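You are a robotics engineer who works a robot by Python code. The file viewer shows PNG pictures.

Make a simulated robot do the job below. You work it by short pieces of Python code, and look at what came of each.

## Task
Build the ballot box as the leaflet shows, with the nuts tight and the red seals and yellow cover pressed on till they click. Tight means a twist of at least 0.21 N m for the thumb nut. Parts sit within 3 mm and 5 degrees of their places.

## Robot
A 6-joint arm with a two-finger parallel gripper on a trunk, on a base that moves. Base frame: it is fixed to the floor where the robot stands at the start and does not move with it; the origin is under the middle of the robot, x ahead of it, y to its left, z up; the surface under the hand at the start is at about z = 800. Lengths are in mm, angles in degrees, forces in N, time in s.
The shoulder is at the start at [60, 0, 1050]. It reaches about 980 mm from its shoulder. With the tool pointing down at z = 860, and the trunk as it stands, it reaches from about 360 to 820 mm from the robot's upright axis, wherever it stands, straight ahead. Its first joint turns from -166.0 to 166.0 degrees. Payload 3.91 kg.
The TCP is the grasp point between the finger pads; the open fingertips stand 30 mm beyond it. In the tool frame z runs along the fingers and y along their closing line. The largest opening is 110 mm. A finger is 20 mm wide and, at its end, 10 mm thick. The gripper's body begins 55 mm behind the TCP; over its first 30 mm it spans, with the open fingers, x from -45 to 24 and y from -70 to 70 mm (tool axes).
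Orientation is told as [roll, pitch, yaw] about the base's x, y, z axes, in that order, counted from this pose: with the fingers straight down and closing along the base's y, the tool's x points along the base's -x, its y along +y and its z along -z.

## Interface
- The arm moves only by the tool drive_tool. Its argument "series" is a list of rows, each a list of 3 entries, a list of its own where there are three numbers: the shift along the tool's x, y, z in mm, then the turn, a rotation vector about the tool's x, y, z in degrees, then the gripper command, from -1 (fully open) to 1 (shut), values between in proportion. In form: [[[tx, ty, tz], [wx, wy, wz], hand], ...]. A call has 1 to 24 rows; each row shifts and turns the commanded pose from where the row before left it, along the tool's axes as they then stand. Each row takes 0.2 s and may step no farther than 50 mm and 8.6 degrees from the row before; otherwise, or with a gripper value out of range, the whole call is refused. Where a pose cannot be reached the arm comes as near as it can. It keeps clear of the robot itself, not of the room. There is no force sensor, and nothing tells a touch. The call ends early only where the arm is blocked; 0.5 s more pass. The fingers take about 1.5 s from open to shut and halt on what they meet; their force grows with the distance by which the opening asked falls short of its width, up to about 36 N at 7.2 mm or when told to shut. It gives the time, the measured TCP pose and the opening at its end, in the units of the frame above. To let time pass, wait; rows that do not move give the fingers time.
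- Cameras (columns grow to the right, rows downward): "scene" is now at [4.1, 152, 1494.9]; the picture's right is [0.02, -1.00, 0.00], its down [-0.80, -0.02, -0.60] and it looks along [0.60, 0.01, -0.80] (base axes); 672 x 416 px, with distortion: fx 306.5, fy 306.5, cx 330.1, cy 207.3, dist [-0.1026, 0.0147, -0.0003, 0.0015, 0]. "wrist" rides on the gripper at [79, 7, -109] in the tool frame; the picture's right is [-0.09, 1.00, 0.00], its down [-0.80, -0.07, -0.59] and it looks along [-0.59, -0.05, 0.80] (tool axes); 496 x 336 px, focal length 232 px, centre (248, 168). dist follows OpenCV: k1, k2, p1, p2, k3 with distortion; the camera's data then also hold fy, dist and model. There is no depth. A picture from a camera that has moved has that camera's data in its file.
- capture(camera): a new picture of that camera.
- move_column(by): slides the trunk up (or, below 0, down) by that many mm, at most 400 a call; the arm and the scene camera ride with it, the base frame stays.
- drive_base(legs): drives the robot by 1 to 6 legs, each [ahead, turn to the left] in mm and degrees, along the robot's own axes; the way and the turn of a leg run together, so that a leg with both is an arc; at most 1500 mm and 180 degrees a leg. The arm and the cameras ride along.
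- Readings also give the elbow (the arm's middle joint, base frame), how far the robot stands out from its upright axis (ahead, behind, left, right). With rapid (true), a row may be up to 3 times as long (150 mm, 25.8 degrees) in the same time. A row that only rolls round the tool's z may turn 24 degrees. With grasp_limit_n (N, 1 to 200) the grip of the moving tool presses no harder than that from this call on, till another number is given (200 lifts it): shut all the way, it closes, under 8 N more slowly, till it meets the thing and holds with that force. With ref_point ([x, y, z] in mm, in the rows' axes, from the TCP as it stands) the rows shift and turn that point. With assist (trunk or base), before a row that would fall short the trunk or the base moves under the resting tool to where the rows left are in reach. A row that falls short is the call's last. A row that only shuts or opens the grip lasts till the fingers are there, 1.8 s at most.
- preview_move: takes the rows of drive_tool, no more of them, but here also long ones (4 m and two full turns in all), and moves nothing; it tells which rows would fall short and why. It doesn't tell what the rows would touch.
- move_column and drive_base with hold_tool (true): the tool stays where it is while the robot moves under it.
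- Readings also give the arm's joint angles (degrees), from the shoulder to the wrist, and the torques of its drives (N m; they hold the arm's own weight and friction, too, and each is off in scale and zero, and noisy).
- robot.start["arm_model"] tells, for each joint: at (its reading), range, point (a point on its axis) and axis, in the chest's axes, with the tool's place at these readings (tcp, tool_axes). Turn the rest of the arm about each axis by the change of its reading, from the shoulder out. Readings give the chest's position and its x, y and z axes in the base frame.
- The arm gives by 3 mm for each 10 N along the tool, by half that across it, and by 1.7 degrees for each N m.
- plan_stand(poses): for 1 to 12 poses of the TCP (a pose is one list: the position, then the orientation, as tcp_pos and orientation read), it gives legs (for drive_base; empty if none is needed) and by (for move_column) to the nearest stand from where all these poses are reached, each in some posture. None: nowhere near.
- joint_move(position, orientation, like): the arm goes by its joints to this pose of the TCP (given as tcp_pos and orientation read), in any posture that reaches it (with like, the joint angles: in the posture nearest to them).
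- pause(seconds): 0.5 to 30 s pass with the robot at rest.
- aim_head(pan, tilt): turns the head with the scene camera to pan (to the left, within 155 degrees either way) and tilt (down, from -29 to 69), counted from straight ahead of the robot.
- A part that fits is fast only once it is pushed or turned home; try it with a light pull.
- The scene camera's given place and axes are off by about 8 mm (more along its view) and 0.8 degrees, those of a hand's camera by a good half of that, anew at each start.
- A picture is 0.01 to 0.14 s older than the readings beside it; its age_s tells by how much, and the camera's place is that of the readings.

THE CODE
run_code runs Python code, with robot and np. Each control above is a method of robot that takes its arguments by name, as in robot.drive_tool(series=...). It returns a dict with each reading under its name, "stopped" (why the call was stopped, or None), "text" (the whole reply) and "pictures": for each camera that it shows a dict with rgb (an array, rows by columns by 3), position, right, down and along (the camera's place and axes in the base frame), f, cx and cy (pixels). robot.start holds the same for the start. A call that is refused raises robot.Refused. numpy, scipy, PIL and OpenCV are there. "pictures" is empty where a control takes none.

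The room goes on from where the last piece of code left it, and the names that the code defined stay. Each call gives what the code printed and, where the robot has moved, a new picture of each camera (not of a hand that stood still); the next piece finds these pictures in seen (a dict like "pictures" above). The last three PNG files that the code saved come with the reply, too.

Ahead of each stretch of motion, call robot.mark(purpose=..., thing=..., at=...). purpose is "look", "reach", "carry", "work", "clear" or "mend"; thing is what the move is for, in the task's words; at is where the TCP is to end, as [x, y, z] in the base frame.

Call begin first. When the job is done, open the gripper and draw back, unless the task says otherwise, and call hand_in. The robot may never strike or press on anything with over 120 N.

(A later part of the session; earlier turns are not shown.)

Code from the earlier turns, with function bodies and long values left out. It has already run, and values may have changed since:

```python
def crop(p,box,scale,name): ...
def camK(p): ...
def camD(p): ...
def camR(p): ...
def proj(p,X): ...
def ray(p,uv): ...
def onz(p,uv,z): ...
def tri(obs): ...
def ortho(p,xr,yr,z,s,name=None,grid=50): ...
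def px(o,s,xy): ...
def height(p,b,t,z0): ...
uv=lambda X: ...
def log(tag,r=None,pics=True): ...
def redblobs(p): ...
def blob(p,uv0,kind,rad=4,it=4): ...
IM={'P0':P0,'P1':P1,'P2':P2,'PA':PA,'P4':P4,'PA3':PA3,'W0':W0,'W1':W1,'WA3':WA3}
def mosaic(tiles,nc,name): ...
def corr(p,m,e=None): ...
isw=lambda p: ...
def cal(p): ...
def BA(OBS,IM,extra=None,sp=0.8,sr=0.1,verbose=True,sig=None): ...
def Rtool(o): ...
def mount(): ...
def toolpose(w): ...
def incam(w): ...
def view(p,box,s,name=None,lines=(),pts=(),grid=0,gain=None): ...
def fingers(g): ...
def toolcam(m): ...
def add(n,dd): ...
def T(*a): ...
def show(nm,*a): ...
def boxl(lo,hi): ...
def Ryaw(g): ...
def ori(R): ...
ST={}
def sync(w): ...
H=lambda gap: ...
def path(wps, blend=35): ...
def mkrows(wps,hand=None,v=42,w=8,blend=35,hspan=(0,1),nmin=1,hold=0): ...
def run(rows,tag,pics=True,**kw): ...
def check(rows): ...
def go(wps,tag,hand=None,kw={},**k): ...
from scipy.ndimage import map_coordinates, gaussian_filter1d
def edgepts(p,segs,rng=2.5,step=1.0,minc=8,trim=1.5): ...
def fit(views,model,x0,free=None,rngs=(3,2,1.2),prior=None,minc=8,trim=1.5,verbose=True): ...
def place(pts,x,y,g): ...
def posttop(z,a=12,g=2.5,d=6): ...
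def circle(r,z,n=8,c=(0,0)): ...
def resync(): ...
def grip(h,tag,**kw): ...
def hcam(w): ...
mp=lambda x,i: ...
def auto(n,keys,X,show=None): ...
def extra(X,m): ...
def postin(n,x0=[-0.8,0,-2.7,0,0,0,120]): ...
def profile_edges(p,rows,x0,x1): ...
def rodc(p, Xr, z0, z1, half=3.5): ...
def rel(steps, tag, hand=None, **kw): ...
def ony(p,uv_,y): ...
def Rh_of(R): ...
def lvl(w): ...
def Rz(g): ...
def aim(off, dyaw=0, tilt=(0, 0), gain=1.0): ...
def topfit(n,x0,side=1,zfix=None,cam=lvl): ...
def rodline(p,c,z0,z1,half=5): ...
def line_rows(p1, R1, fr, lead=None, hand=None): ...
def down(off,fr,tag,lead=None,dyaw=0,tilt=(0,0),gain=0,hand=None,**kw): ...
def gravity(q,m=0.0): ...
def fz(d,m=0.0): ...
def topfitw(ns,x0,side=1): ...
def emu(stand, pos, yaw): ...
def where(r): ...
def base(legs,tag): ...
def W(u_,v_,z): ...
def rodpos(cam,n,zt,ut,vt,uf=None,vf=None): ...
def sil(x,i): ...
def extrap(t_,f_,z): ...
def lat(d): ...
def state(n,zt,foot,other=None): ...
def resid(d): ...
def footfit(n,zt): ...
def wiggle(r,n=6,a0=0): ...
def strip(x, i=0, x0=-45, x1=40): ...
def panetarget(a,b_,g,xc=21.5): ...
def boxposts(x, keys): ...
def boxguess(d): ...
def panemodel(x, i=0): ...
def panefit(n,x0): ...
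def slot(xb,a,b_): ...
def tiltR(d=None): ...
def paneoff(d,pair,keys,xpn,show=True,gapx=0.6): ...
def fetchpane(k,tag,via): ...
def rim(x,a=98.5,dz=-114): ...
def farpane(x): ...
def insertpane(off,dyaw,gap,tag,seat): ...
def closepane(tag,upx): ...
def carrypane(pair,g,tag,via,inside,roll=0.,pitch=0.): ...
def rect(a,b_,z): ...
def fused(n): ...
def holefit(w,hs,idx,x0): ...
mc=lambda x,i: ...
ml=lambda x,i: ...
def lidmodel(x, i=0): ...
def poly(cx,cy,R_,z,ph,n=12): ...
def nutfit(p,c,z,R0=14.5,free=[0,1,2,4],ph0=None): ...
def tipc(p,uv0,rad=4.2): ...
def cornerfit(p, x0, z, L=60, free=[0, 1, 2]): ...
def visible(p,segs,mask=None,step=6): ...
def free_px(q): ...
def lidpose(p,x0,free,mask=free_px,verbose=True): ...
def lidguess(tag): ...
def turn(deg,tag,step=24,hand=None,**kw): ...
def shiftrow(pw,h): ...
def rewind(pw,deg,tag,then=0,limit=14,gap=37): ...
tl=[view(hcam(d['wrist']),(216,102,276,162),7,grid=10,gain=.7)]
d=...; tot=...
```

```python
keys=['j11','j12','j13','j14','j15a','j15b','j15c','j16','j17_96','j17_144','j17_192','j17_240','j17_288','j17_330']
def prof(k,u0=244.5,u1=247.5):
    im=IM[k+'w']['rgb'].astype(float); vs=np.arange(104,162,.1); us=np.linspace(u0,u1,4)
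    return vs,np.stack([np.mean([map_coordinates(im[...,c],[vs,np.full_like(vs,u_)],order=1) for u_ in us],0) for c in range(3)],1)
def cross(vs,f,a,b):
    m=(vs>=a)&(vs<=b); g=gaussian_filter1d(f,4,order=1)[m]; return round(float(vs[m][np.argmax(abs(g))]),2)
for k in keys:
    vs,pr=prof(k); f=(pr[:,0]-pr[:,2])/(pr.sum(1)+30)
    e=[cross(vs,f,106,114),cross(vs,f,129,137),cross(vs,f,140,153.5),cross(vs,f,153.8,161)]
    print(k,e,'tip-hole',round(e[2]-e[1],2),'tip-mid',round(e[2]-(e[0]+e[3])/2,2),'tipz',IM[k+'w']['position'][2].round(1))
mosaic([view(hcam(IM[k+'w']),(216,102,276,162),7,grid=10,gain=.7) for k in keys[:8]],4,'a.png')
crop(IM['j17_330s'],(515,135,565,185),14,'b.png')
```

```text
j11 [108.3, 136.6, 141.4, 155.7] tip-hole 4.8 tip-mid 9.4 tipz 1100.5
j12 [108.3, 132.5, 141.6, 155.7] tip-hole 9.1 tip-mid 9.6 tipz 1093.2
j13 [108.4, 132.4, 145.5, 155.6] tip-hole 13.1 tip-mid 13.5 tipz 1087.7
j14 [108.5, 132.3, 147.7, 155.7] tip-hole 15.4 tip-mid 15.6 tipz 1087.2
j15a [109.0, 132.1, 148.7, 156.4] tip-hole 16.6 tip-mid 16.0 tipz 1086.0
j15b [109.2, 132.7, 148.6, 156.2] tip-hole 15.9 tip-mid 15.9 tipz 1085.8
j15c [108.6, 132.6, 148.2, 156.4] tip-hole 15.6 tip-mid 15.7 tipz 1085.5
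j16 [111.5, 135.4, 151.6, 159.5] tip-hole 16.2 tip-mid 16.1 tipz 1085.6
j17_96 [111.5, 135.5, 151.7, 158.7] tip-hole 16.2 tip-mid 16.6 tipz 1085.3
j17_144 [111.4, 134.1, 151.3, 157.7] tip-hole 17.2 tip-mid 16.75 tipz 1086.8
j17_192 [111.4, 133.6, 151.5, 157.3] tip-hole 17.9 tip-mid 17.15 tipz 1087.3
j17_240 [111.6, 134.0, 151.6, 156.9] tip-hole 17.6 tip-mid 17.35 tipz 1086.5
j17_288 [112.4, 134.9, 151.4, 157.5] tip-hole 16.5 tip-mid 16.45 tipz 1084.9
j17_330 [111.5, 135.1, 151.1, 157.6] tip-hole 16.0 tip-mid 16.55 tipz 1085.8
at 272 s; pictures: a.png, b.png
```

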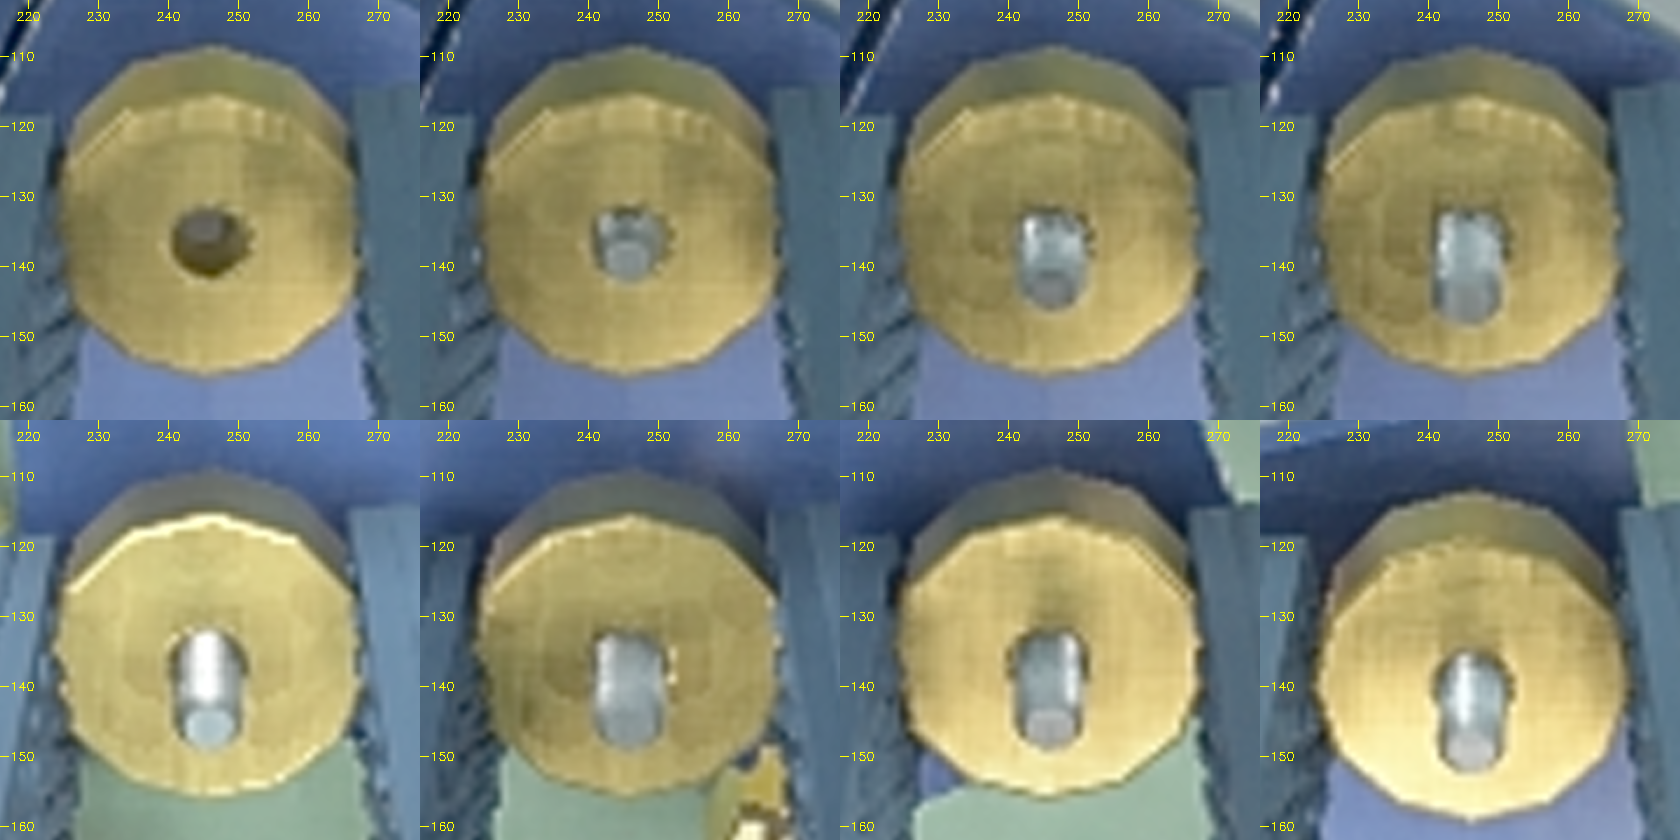

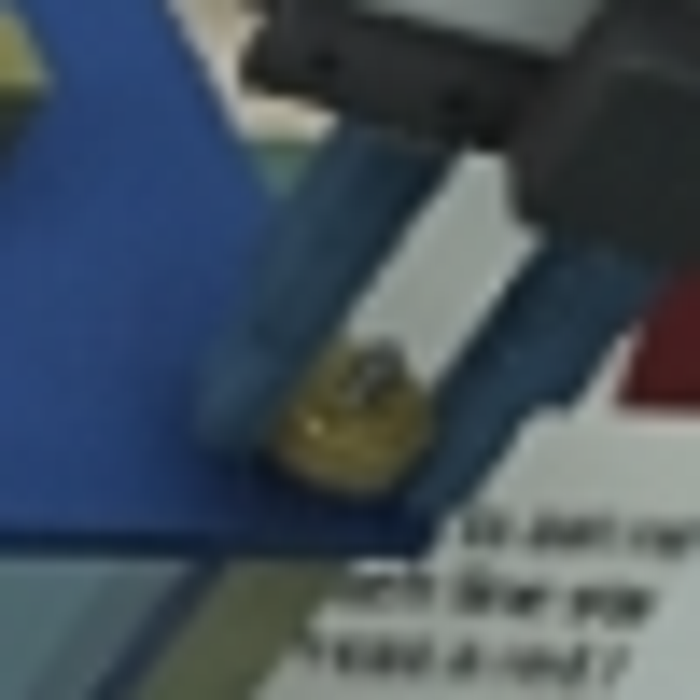

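```python
A_=view(IM['j13w'],(205,35,305,155),7,grid=10,gain=.7); B_=view(IM['j14w'],(205,35,305,155),7,grid=10,gain=.7)
mosaic([A_,B_],2,'a.png')
ks=['j15a','j15b','j16','j17_96','j17_144','j17_192','j17_240','j17_288']
mosaic([view(IM[k+'w'],(0,0,496,215),1.5) for k in ks],2,'b.png')
```

```text
at 272 s; pictures: a.png, b.png
```

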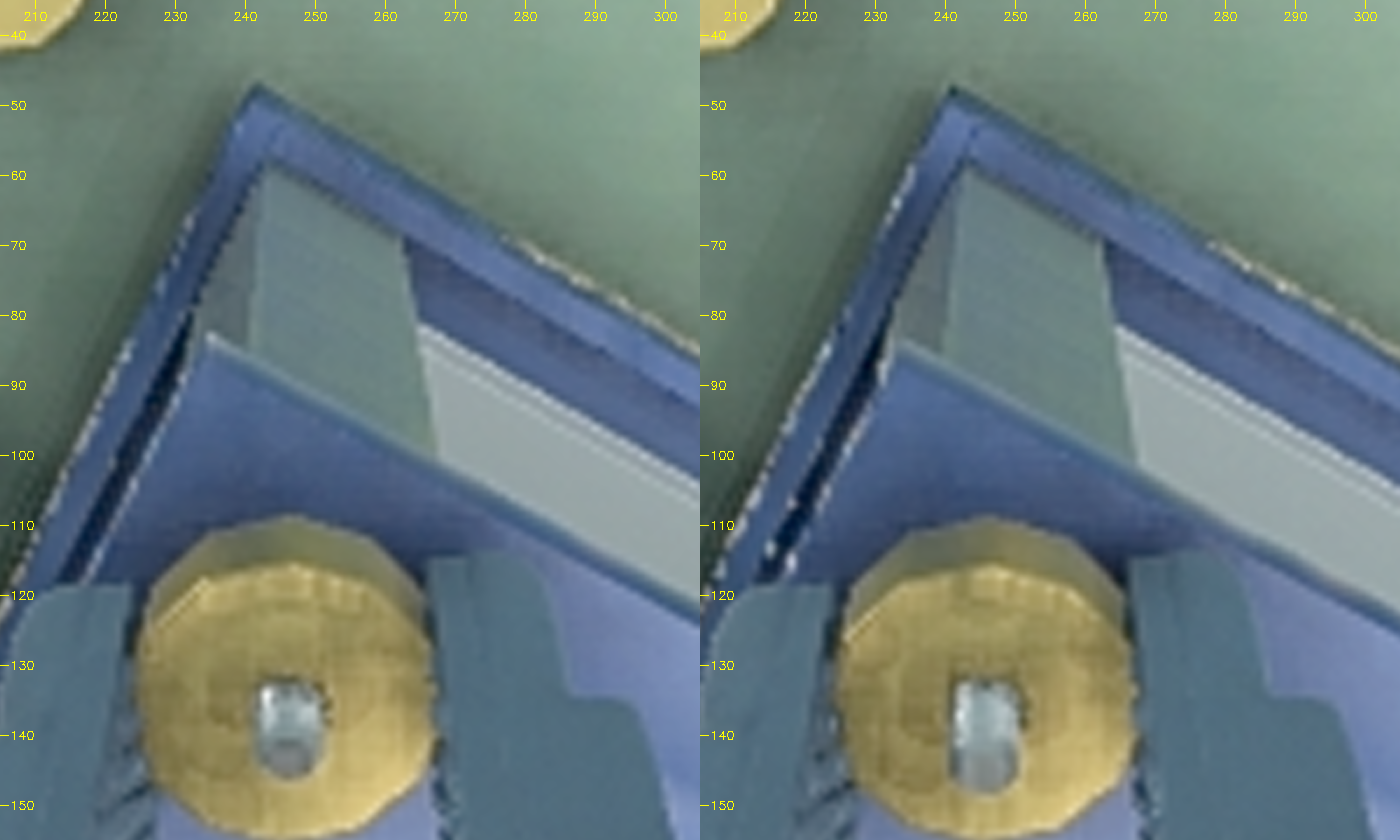

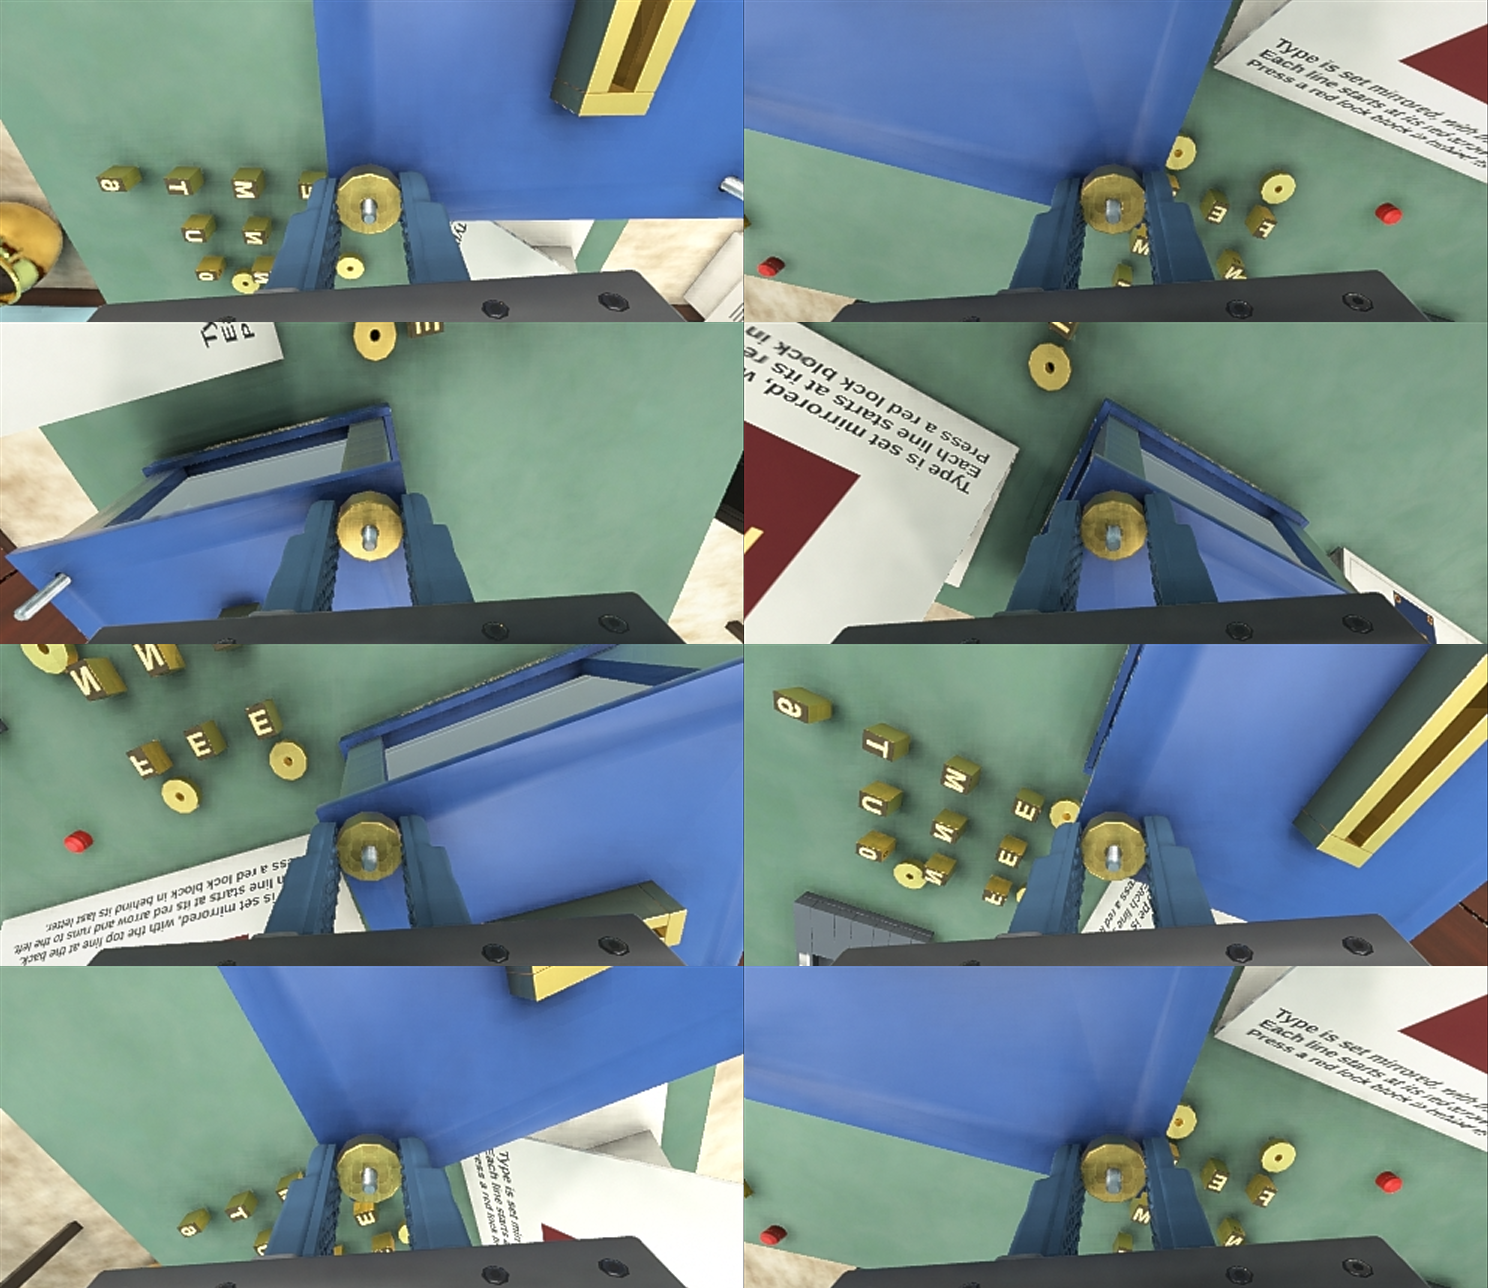

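```python
ks=['j16','j17_96','j17_144','j17_192','j17_240','j17_288','j17_330']
VW=[lvl(IM[k+'w']) for k in ks]; GA=[ori(toolpose(IM[k+'w'])[1])[2] for k in ks]
NC=[nutfit(p_,(0,0),-19,R0=13.6) for p_ in VW]
def lidseg(x,i):
    # x: z, d1, d2, yaw ; only edges whose side face is hidden from the camera
    c=np.array([NC[i][0],NC[i][1],0.]); Rr=Rz(x[3]-GA[i]); out=[]
    for e,nrm in ((0,[-1,0,0]),(1,[0,-1,0])):
        for t in range(-14,110,8):
            a,b=(np.array([-x[1],t,x[0]]),np.array([-x[1],t+8,x[0]])) if e==0 else (np.array([t,-x[2],x[0]]),np.array([t+8,-x[2],x[0]]))
            out.append([c+Rr@a,c+Rr@b])
    return out
x0=[-34,18.5,18.5,19.45]; KEEP=[]
for i,p_ in enumerate(VW):
    S_=lidseg(x0,i); kk=[]
    for j,(a,b) in enumerate(S_):
        nrm=Rz(19.45-GA[i])@([-1,0,0] if j<len(S_)/2 else [0,-1,0])
        q=proj(p_,[a,b])
        ok=all((free_px(q_) or (q_[1]>163 and q_[1]<185 and 231<q_[0]<265)) for q_ in q)
        if ok and np.dot(p_['position']-a,nrm)<3: kk.append(j)
    KEEP.append(kk)
print([len(k) for k in KEEP])
mdl=lambda x,i:[lidseg(x,i)[j] for j in KEEP[i]] or [[np.array([0,0,-500.]),np.array([0,0,-500.1])]]
xl=fit(VW,mdl,x0,rngs=(3,2,1.2),trim=.5)
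mosaic([view(p_,(146,0,346,200),2.4,lines=lidseg(xl,i)) for i,p_ in enumerate(VW)],3,'a.png')
# near bottom edge of the nut
for i,p_ in enumerate(VW):
    n_=NC[i]; S_=lambda x,j:[s for s in poly(n_[0],n_[1],n_[2],x[0],n_[4]) if (s[0][0]+s[1][0])/2-n_[0]<-9]
    fit([p_],S_,[-30.5],rngs=(2,1.2),trim=1)
```

```text
nut [  0.88  -0.04  13.71 -19.    23.86] mad 0.13 n 108
nut [  0.48  -0.28  13.87 -19.    26.26] mad 0.14 n 112
nut [  0.09  -0.05  13.99 -19.     7.56] mad 0.12 n 111
nut [ -0.01  -0.11  13.97 -19.     7.81] mad 0.11 n 101
nut [  0.07  -0.08  13.99 -19.     7.33] mad 0.14 n 107
nut [ -0.26   0.07  13.69 -19.     7.94] mad 0.19 n 100
nut [ -0.14  -0.05  13.54 -19.     8.2 ] mad 0.17 n 108
[0, 0, 2, 0, 16, 15, 1]
fit [-30.84  15.25  17.33  18.8 ] n [0, 0, 2, 0, 208, 213, 0] mad 0.2
fit [-30.39] n [29] mad 0.19
fit [-29.26] n [29] mad 0.11
fit [-29.17] n [30] mad 0.06
fit [-29.04] n [30] mad 0.12
fit [-28.76] n [30] mad 0.14
fit [-28.82] n [29] mad 0.17
fit [-29.73] n [28] mad 0.13
at 272 s; pictures: a.png
```

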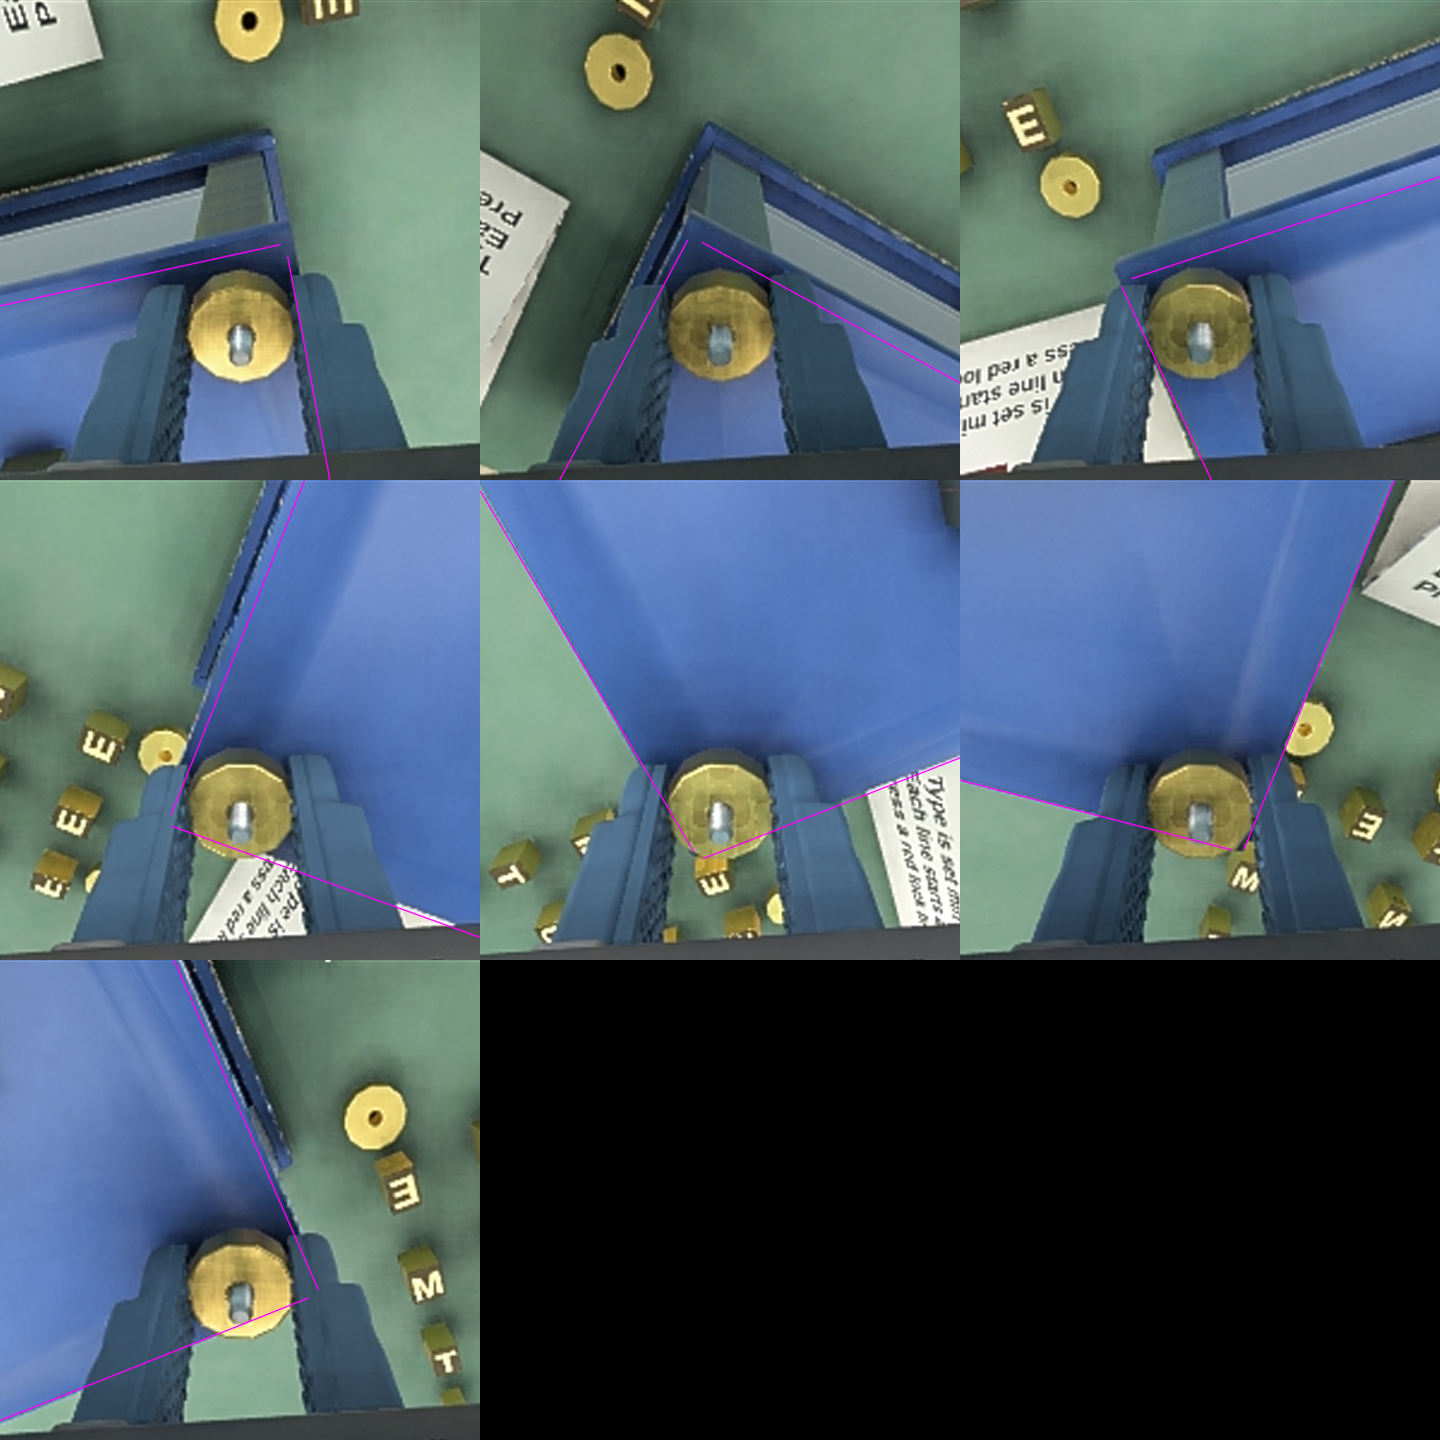

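```python
x0=[-35,18,18.5,19.2]; KEEP=[]
for i,p_ in enumerate(VW):
    S_=lidseg(x0,i); kk=[]
    for j,(a,b) in enumerate(S_):
        nrm=Rz(19.45-GA[i])@([-1,0,0] if j<len(S_)/2 else [0,-1,0])
        q=proj(p_,[a,b])
        ok=all((free_px(q_) or (q_[1]>163 and q_[1]<185 and 231<q_[0]<265)) for q_ in q)
        if ok and np.linalg.norm(a[:2])<90: kk.append(j)
    KEEP.append(kk)
def mdl(x,i):
    S_=lidseg(x,i); out=[]
    for j in KEEP[i]:
        a,b=S_[j]; nrm=Rz(19.45-GA[i])@([-1,0,0] if j<len(S_)/2 else [0,-1,0])
        dz=np.array([0,0,-x[4]]) if np.dot(VW[i]['position']-a,nrm)>0 else 0
        out.append([a+dz,b+dz])
    return out
for t_ in (4,6):
    xl=fit(VW,mdl,x0+[t_],free=[0,1,2,3],rngs=(3,2,1.2),trim=.5)
xl=fit(VW,mdl,x0+[5],rngs=(3,2,1.2),trim=.5)
mosaic([view(p_,(176,50,316,190),3.4,lines=lidseg(xl,i)) for i,p_ in enumerate(VW)],3,'a.png')
```

```text
fit [-34.63  18.2   18.07  18.34   4.  ] n [22, 78, 103, 90, 84, 169, 98] mad 0.29
fit [-34.09  18.02  17.83  18.22   6.  ] n [42, 76, 84, 74, 88, 169, 97] mad 0.33
fit [-32.65  16.14  17.55  18.45  12.27] n [90, 83, 85, 8, 189, 167, 94] mad 0.3
at 272 s; pictures: a.png
```

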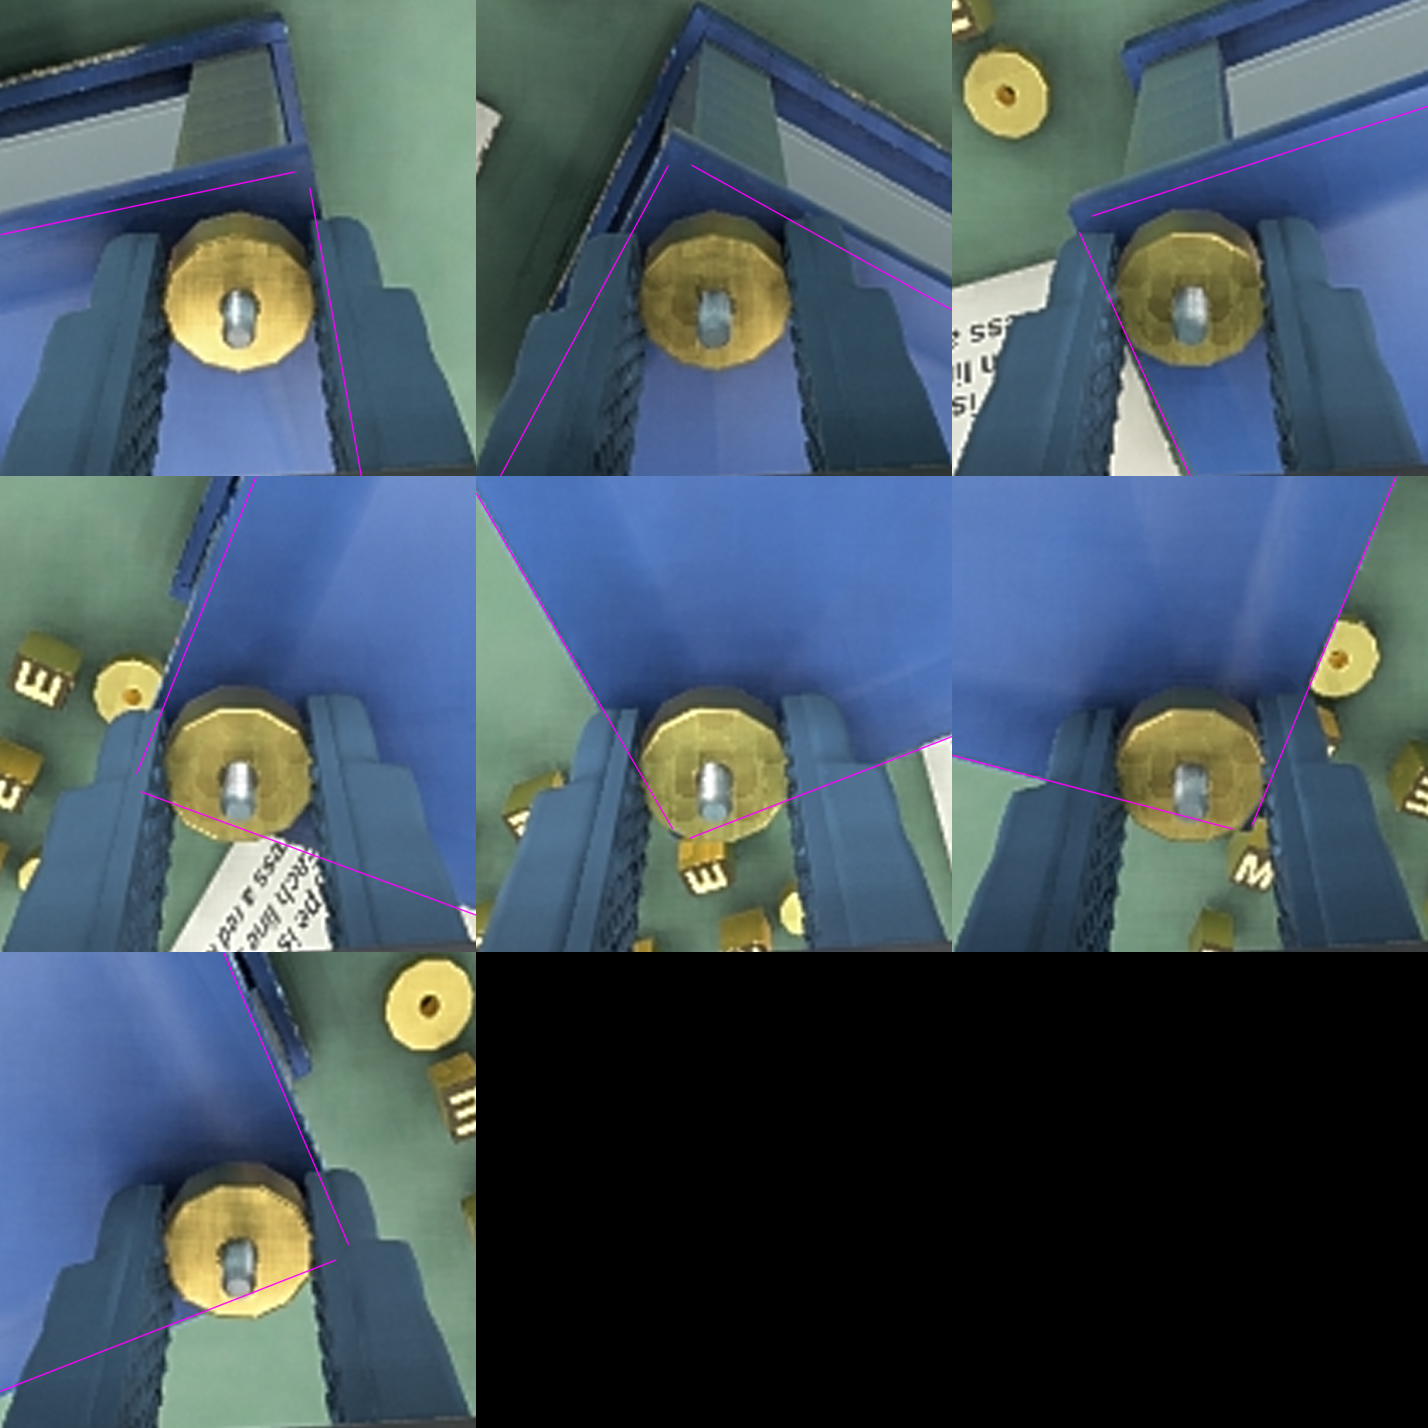

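```python
def prot(k):
    vs,pr=prof(k); f=(pr[:,0]-pr[:,2])/(pr.sum(1)+30)
    e=[cross(vs,f,106,114),cross(vs,f,140,153.3),cross(vs,f,153.8,161)]
    return e,round(e[1]-(e[0]+e[2])/2,2)
d=rewind([675.6,-142.6,975.8],330,'j18',then=96); print(prot('j18'))
tl=[view(hcam(d['wrist']),(216,102,276,162),7,grid=10,gain=.7)]
tot=96
while abs(d['r']['joint torques'][6])<0.13 and tot<320:
    a=min(72 if tot<230 else 90,330-tot); tot+=a; d=turn(a,'j19_%d'%tot); print(prot('j19_%d'%tot)); tl.append(view(hcam(d['wrist']),(216,102,276,162),7,grid=10,gain=.7))
mosaic(tl,4 if len(tl)>3 else len(tl),'a.png')
```

```text
j18 t 278.0 tcp [ 677.58 -142.72  976.66] [-0.05  0.04 52.73] err [ 1.98 -0.12  0.86] [-0.05  0.04 -0.27] read [677.9, -143.3, 975.3] gap 25.7
   q [31.5, 34.2, 0.0, 90.2, 0.1, 55.5, -68.0] tau [-0.05, -22.43, 0.32, -7.93, -0.15, -0.11, -0.06] chestz 1051.0
fz -1.5 (np.float64(-0.1), -0.4) T7 -0.06
([111.3, 151.5, 157.8], 16.95)
j19_168 t 279.1 tcp [ 677.29 -143.96  976.2 ] [ -0.1   -0.27 -19.44] err [ 1.69 -1.36  0.4 ] [-0.1  -0.27 -0.44] read [679.1, -145.4, 976.3] gap 25.7
   q [31.5, 34.1, 0.0, 90.4, 0.0, 55.0, 4.3] tau [-1.26, -22.79, -0.01, -7.11, 0.48, 0.37, -0.04] chestz 1051.0
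fz -2.2 (np.float64(-2.4), 1.2) T7 -0.04
([111.3, 152.5, 158.0], 17.85)
j19_240 t 280.1 tcp [ 675.56 -144.79  976.48] [  0.     0.17 -91.28] err [-0.04 -2.19  0.68] [ 0.    0.17 -0.28] read [678.0, -144.1, 976.3] gap 25.7
   q [31.6, 34.2, 0.0, 90.3, 0.1, 55.3, 76.1] tau [-1.98, -23.2, 0.05, -7.65, 0.67, -0.27, 0.02] chestz 1051.0
fz -3.0 (np.float64(-3.7), -0.9) T7 0.02
([111.6, 152.6, 157.7], 17.95)
j19_330 t 281.2 tcp [ 676.51 -143.22  975.52] [ -0.01   0.22 178.63] err [ 0.91 -0.62 -0.28] [-0.01  0.22 -0.37] read [676.1, -143.6, 976.0] gap 25.7
   q [31.5, 34.1, 0.0, 90.5, 0.0, 55.2, 166.1] tau [-0.88, -22.18, -0.03, -8.62, 0.18, -0.5, 0.04] chestz 1051.0
fz -1.1 (np.float64(-1.7), -1.7) T7 0.04
([111.6, 151.5, 158.4], 16.5)
at 281 s; pictures: scene, wrist, a.png
```

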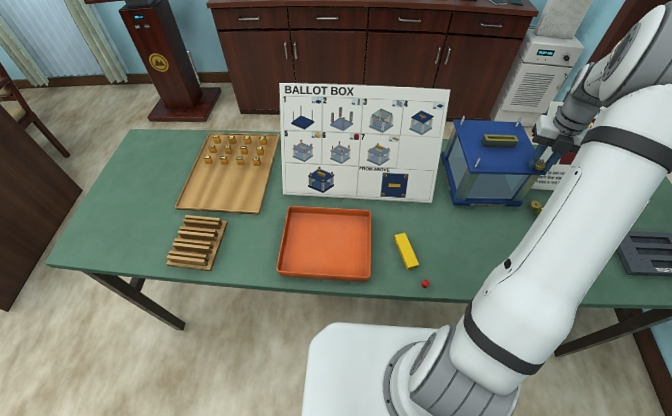

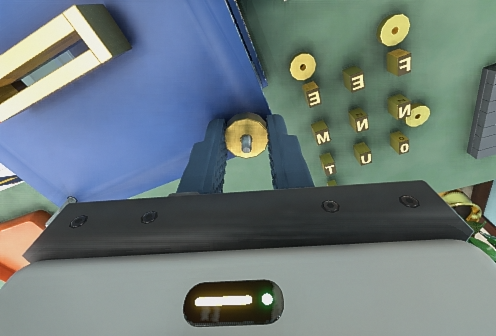

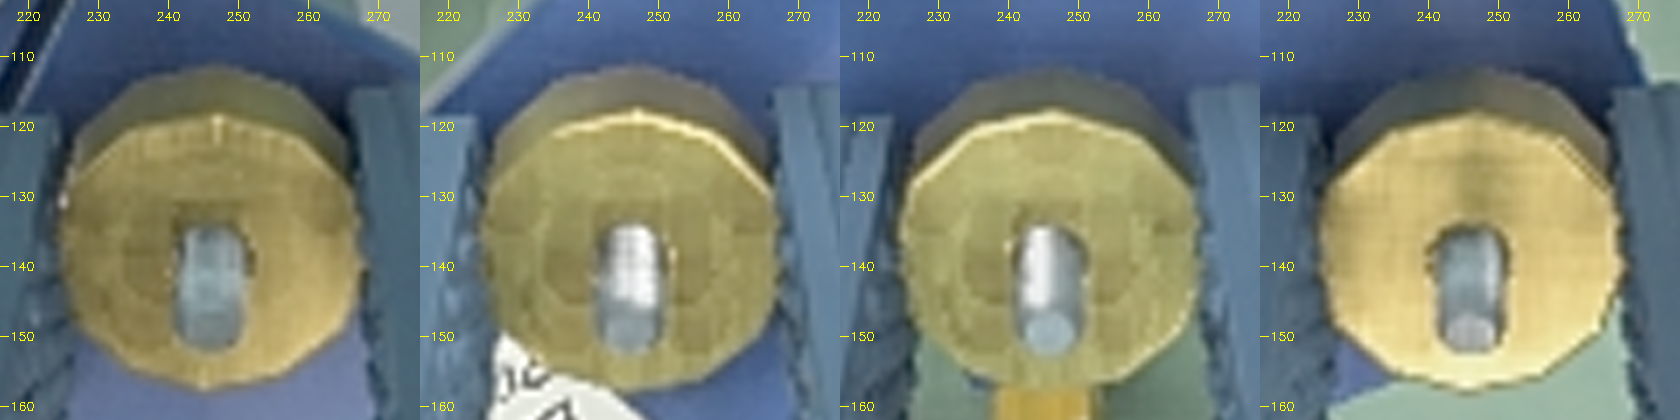

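```python
d=rel([(0,0,2),(0,0,2)],'j20'); print('fz',fz(d),lat(d),prot('j20'))
mosaic([view(IM[k+'w'],(216,72,286,162),9,grid=10,gain=.7) for k in('j19_330','j20')],2,'a.png')
```

```text
j20 t 281.8 tcp [ 676.51 -143.18  975.6 ] [ -0.05   0.16 178.59] err [ 0.91 -0.58 -4.2 ] [-0.05  0.16 -0.41] read [676.1, -143.5, 976.0] gap 25.7
   q [31.5, 34.0, 0.0, 90.6, 0.0, 55.2, 166.1] tau [-2.69, -27.87, -0.27, -10.24, 0.53, -0.24, 0.07] chestz 1050.7
fz -11.93142840071825 (np.float64(-5.1), -0.8) ([111.4, 151.6, 158.5], 16.65)
at 282 s; pictures: scene, wrist, a.png
```

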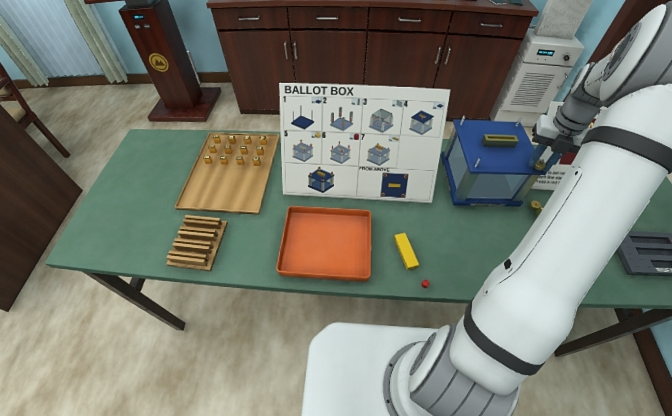

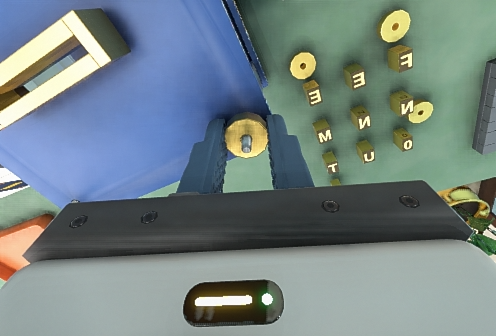

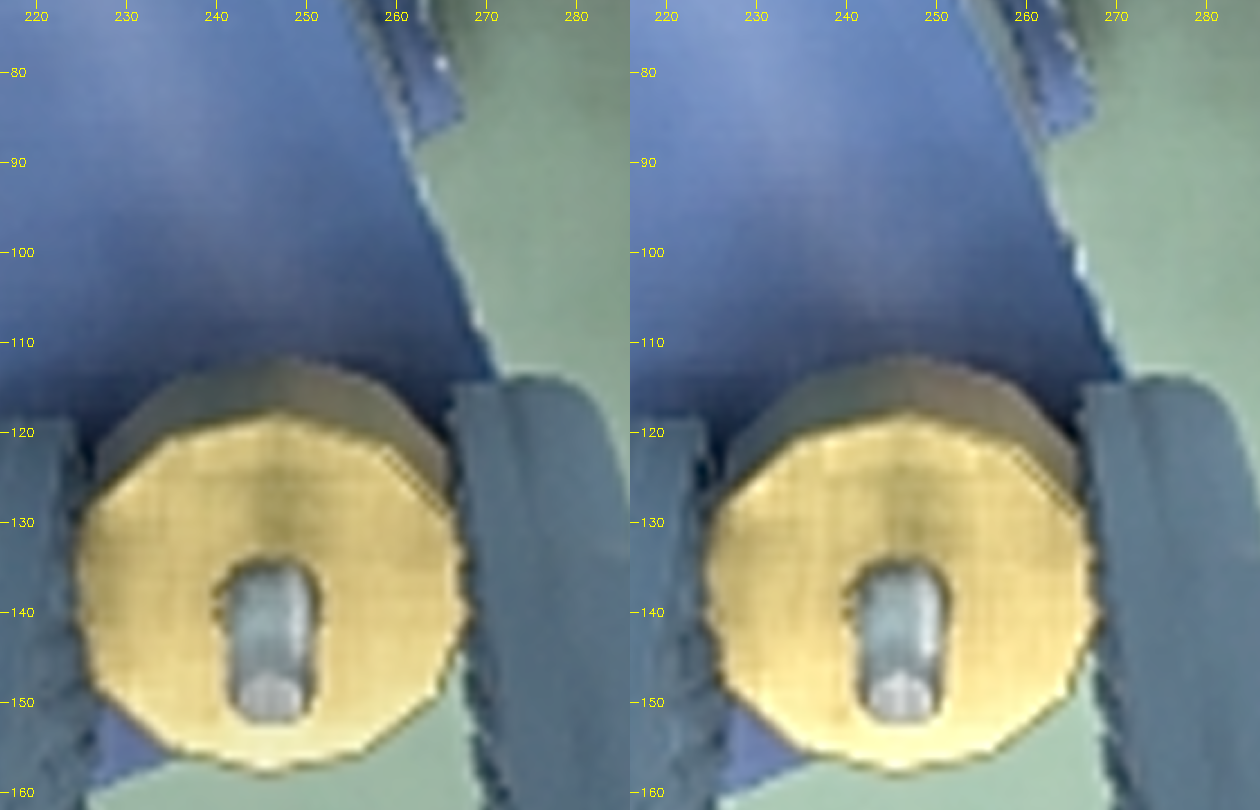

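```python
d=rewind([675.6,-142.8,975.2],330,'j21',then=96); print(prot('j21'))
tl=[view(hcam(d['wrist']),(216,102,276,162),7,grid=10,gain=.7)]
tot=96
while abs(d['r']['joint torques'][6])<0.13 and tot<320:
    a=min(72 if tot<230 else 90,330-tot); tot+=a; d=turn(a,'j22_%d'%tot); print(prot('j22_%d'%tot)); tl.append(view(hcam(d['wrist']),(216,102,276,162),7,grid=10,gain=.7))
mosaic(tl,4 if len(tl)>3 else len(tl),'a.png')
```

```text
j21 t 287.7 tcp [ 676.89 -143.83  976.47] [ 0.03  0.03 52.81] err [ 1.29 -1.03  1.27] [ 0.03  0.03 -0.19] read [676.6, -143.9, 976.4] gap 27.1
   q [31.6, 34.2, 0.0, 90.3, 0.2, 55.5, -68.2] tau [0.0, -23.18, 0.09, -7.79, -0.09, -0.23, -0.02] chestz 1050.9
fz -2.9 (np.float64(0.0), -0.8) T7 -0.02
([112.4, 153.3, 158.8], 17.7)
j22_168 t 289.0 tcp [ 678.62 -144.51  976.  ] [  0.15  -0.21 -19.31] err [ 3.02 -1.71  0.8 ] [ 0.15 -0.21 -0.31] read [678.5, -144.9, 977.0] gap 25.6
   q [31.6, 34.2, 0.0, 90.3, 0.3, 55.2, 3.9] tau [1.17, -22.73, 0.13, -6.84, -0.07, 0.39, -0.1] chestz 1050.9
fz -2.1 (np.float64(2.2), 1.3) T7 -0.1
([110.3, 151.3, 156.5], 17.9)
j22_240 t 290.0 tcp [ 677.   -145.57  975.33] [  0.11  -0.02 -91.16] err [ 1.4  -2.77  0.13] [ 0.11 -0.02 -0.16] read [677.1, -144.8, 975.0] gap 25.6
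   q [31.6, 34.2, 0.0, 90.3, -0.1, 55.3, 76.0] tau [-2.45, -22.56, -0.04, -8.12, 0.48, -0.08, -0.03] chestz 1049.2
fz -1.8 (np.float64(-4.6), -0.3) T7 -0.03
([110.5, 151.7, 155.9], 18.5)
j22_330 t 291.1 tcp [ 675.64 -143.74  976.17] [  0.17   0.09 178.77] err [ 0.04 -0.94  0.97] [ 0.17  0.09 -0.23] read [676.7, -143.9, 975.8] gap 25.6
   q [31.5, 34.1, 0.0, 90.5, -0.2, 55.2, 166.2] tau [-1.13, -23.17, 0.08, -8.77, 0.22, -0.99, 0.05] chestz 1049.2
fz -3.0 (np.float64(-2.1), -3.3) T7 0.05
([110.5, 150.8, 156.5], 17.3)
at 291 s; pictures: scene, wrist, a.png
```

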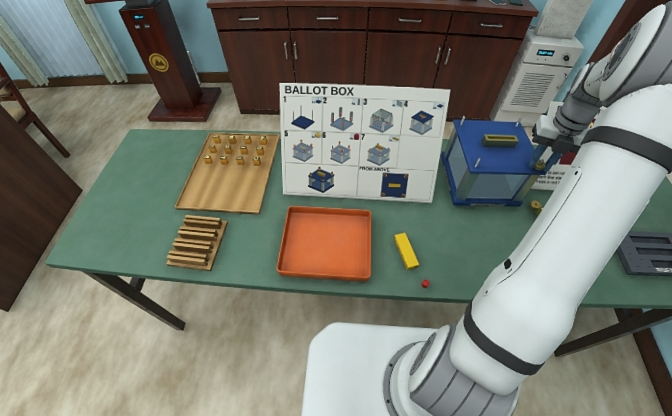

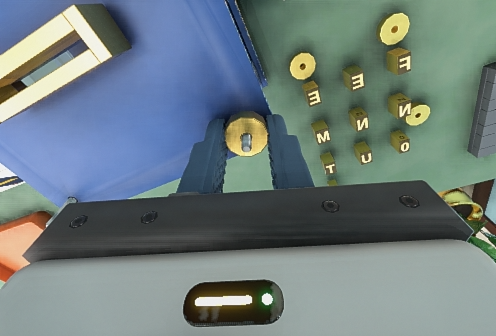

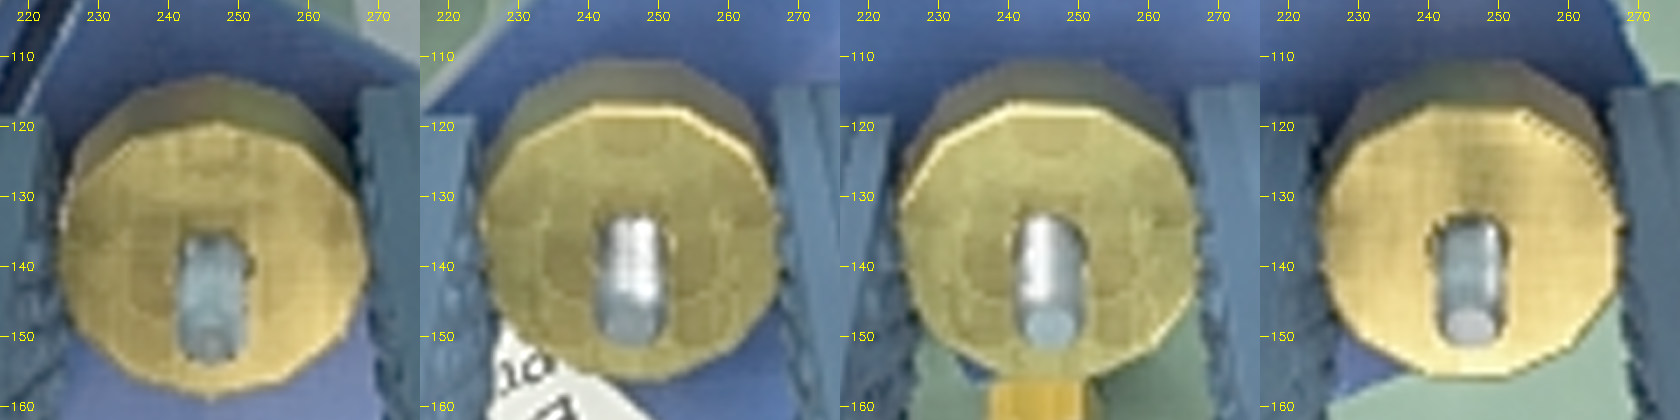

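```python
d=rewind([675.4,-142.8,974.6],330,'j23',then=96); print(prot('j23'))
tl=[view(hcam(d['wrist']),(216,102,276,162),7,grid=10,gain=.7)]
tot=96
while abs(d['r']['joint torques'][6])<0.13 and tot<320:
    a=min(72 if tot<230 else 90,330-tot); tot+=a; d=turn(a,'j24_%d'%tot); print(prot('j24_%d'%tot)); tl.append(view(hcam(d['wrist']),(216,102,276,162),7,grid=10,gain=.7))
mosaic(tl,4 if len(tl)>3 else len(tl),'a.png')
```

```text
j23 t 297.3 tcp [ 677.25 -144.2   975.6 ] [-0.36 -0.1  52.79] err [ 1.85 -1.4   1.  ] [-0.36 -0.1  -0.21] read [677.7, -142.7, 975.5] gap 26.9
   q [31.5, 34.2, 0.0, 90.5, 0.0, 54.9, -67.9] tau [-0.51, -20.42, 0.09, -6.81, -0.08, 0.11, 0.0] chestz 1049.2
fz 2.2 (np.float64(-1.0), 0.4) T7 0.0
([111.5, 152.6, 157.6], 18.05)
j24_168 t 298.3 tcp [ 676.75 -143.25  975.18] [ -0.21  -0.03 -19.15] err [ 1.35 -0.45  0.58] [-0.21 -0.03 -0.15] read [678.0, -144.8, 975.6] gap 26.9
   q [31.5, 34.3, 0.0, 90.3, -0.2, 55.3, 4.2] tau [-0.23, -22.28, -0.03, -7.87, 0.17, -0.08, -0.09] chestz 1049.1
fz -1.2 (np.float64(-0.4), -0.3) T7 -0.09
([111.4, 153.3, 157.7], 18.75)
j24_240 t 299.4 tcp [ 675.79 -144.92  975.68] [  0.22   0.16 -91.33] err [ 0.39 -2.12  1.08] [ 0.22  0.16 -0.33] read [676.9, -145.1, 975.8] gap 26.9
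   q [31.7, 34.2, 0.0, 90.5, 0.2, 55.0, 75.8] tau [0.21, -22.78, -0.01, -8.04, 0.19, -0.21, -0.04] chestz 1049.2
fz -2.2 (np.float64(0.4), -0.7) T7 -0.04
([111.5, 153.3, 153.9], 20.6)
j24_330 t 301.1 tcp [ 676.77 -144.25  976.04] [ -0.25   0.51 178.76] err [ 1.37 -1.45  1.44] [-0.25  0.51 -0.24] read [679.4, -144.4, 974.1] gap 27.2
   q [31.6, 34.2, 0.0, 90.4, 0.3, 55.0, 165.8] tau [0.0, -21.19, 0.1, -6.85, 0.11, -0.01, -0.14] chestz 1049.2
fz 0.8 (np.float64(0.0), -0.0) T7 -0.14
([113.7, 153.3, 158.7], 17.1)
at 301 s; pictures: scene, wrist, a.png
```

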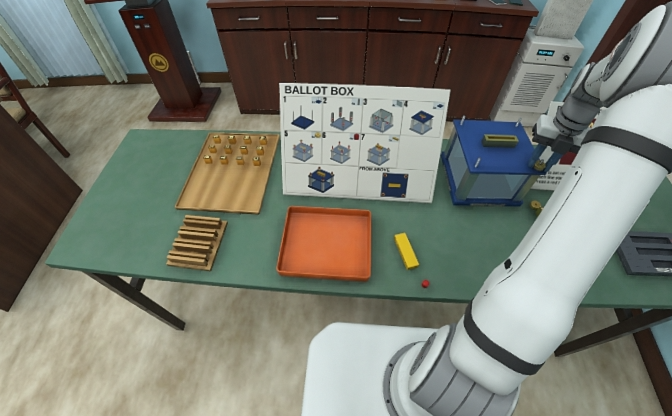

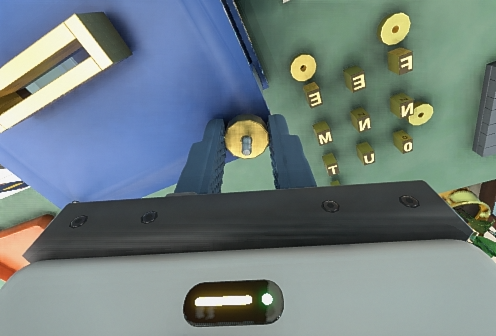

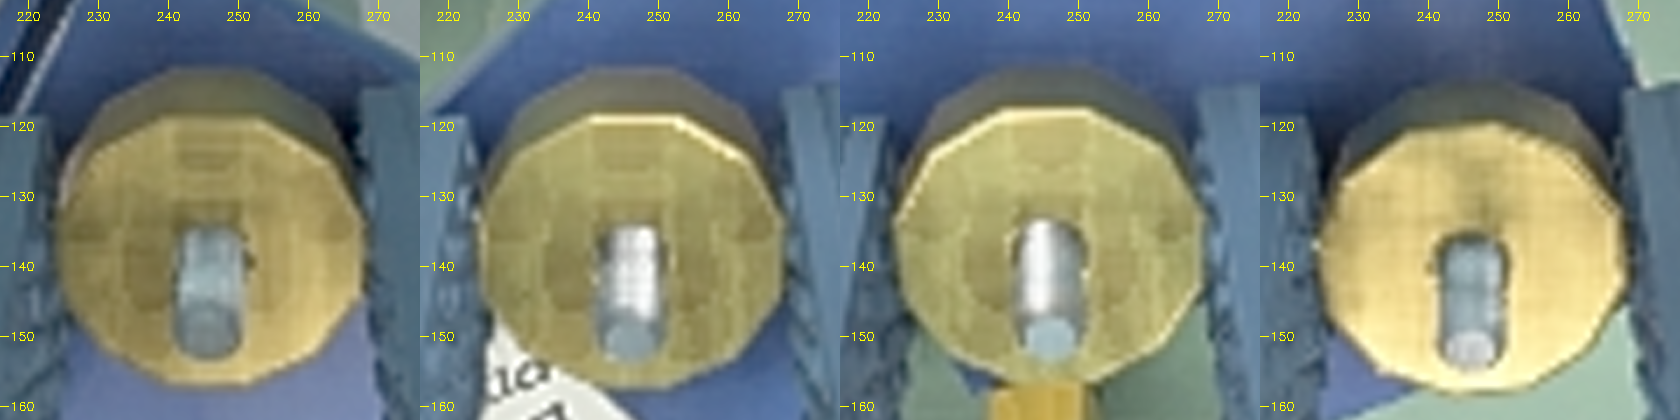

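```python
d=rewind([675.4,-142.8,974.6],330,'j25',then=12,limit=28); print(prot('j25'))
def ph(d): return nutfit(hcam(d['wrist']),(0.3,-.1),-19,R0=13.7)
ph(d); tl=[view(hcam(d['wrist']),(216,102,276,162),7,grid=10,gain=.7)]
tot=12
while d['r']['joint torques'][6]<0.15 and tot<70:
    tot+=20; d=turn(20,'j26_%d'%tot); ph(d); tl.append(view(hcam(d['wrist']),(216,102,276,162),7,grid=10,gain=.7))
mosaic(tl,4 if len(tl)>3 else len(tl),'a.png')
```

```text
j25 t 306.7 tcp [ 677.83 -144.92  976.03] [ -0.17   0.44 136.85] err [ 2.43 -2.12  1.43] [-0.17  0.44 -0.15] read [677.6, -144.8, 975.3] gap 26.9
   q [31.5, 34.2, 0.0, 90.6, 0.0, 54.9, -152.0] tau [-1.4, -21.25, 0.11, -7.66, 0.48, 0.07, 0.18] chestz 1049.2
fz 0.7 (np.float64(-2.6), 0.2) T7 0.18
([111.4, 153.3, 158.6], 18.3)
nut [  0.34  -0.16  13.62 -19.    28.07] mad 0.16 n 111
at 307 s; pictures: scene, wrist, a.png
```

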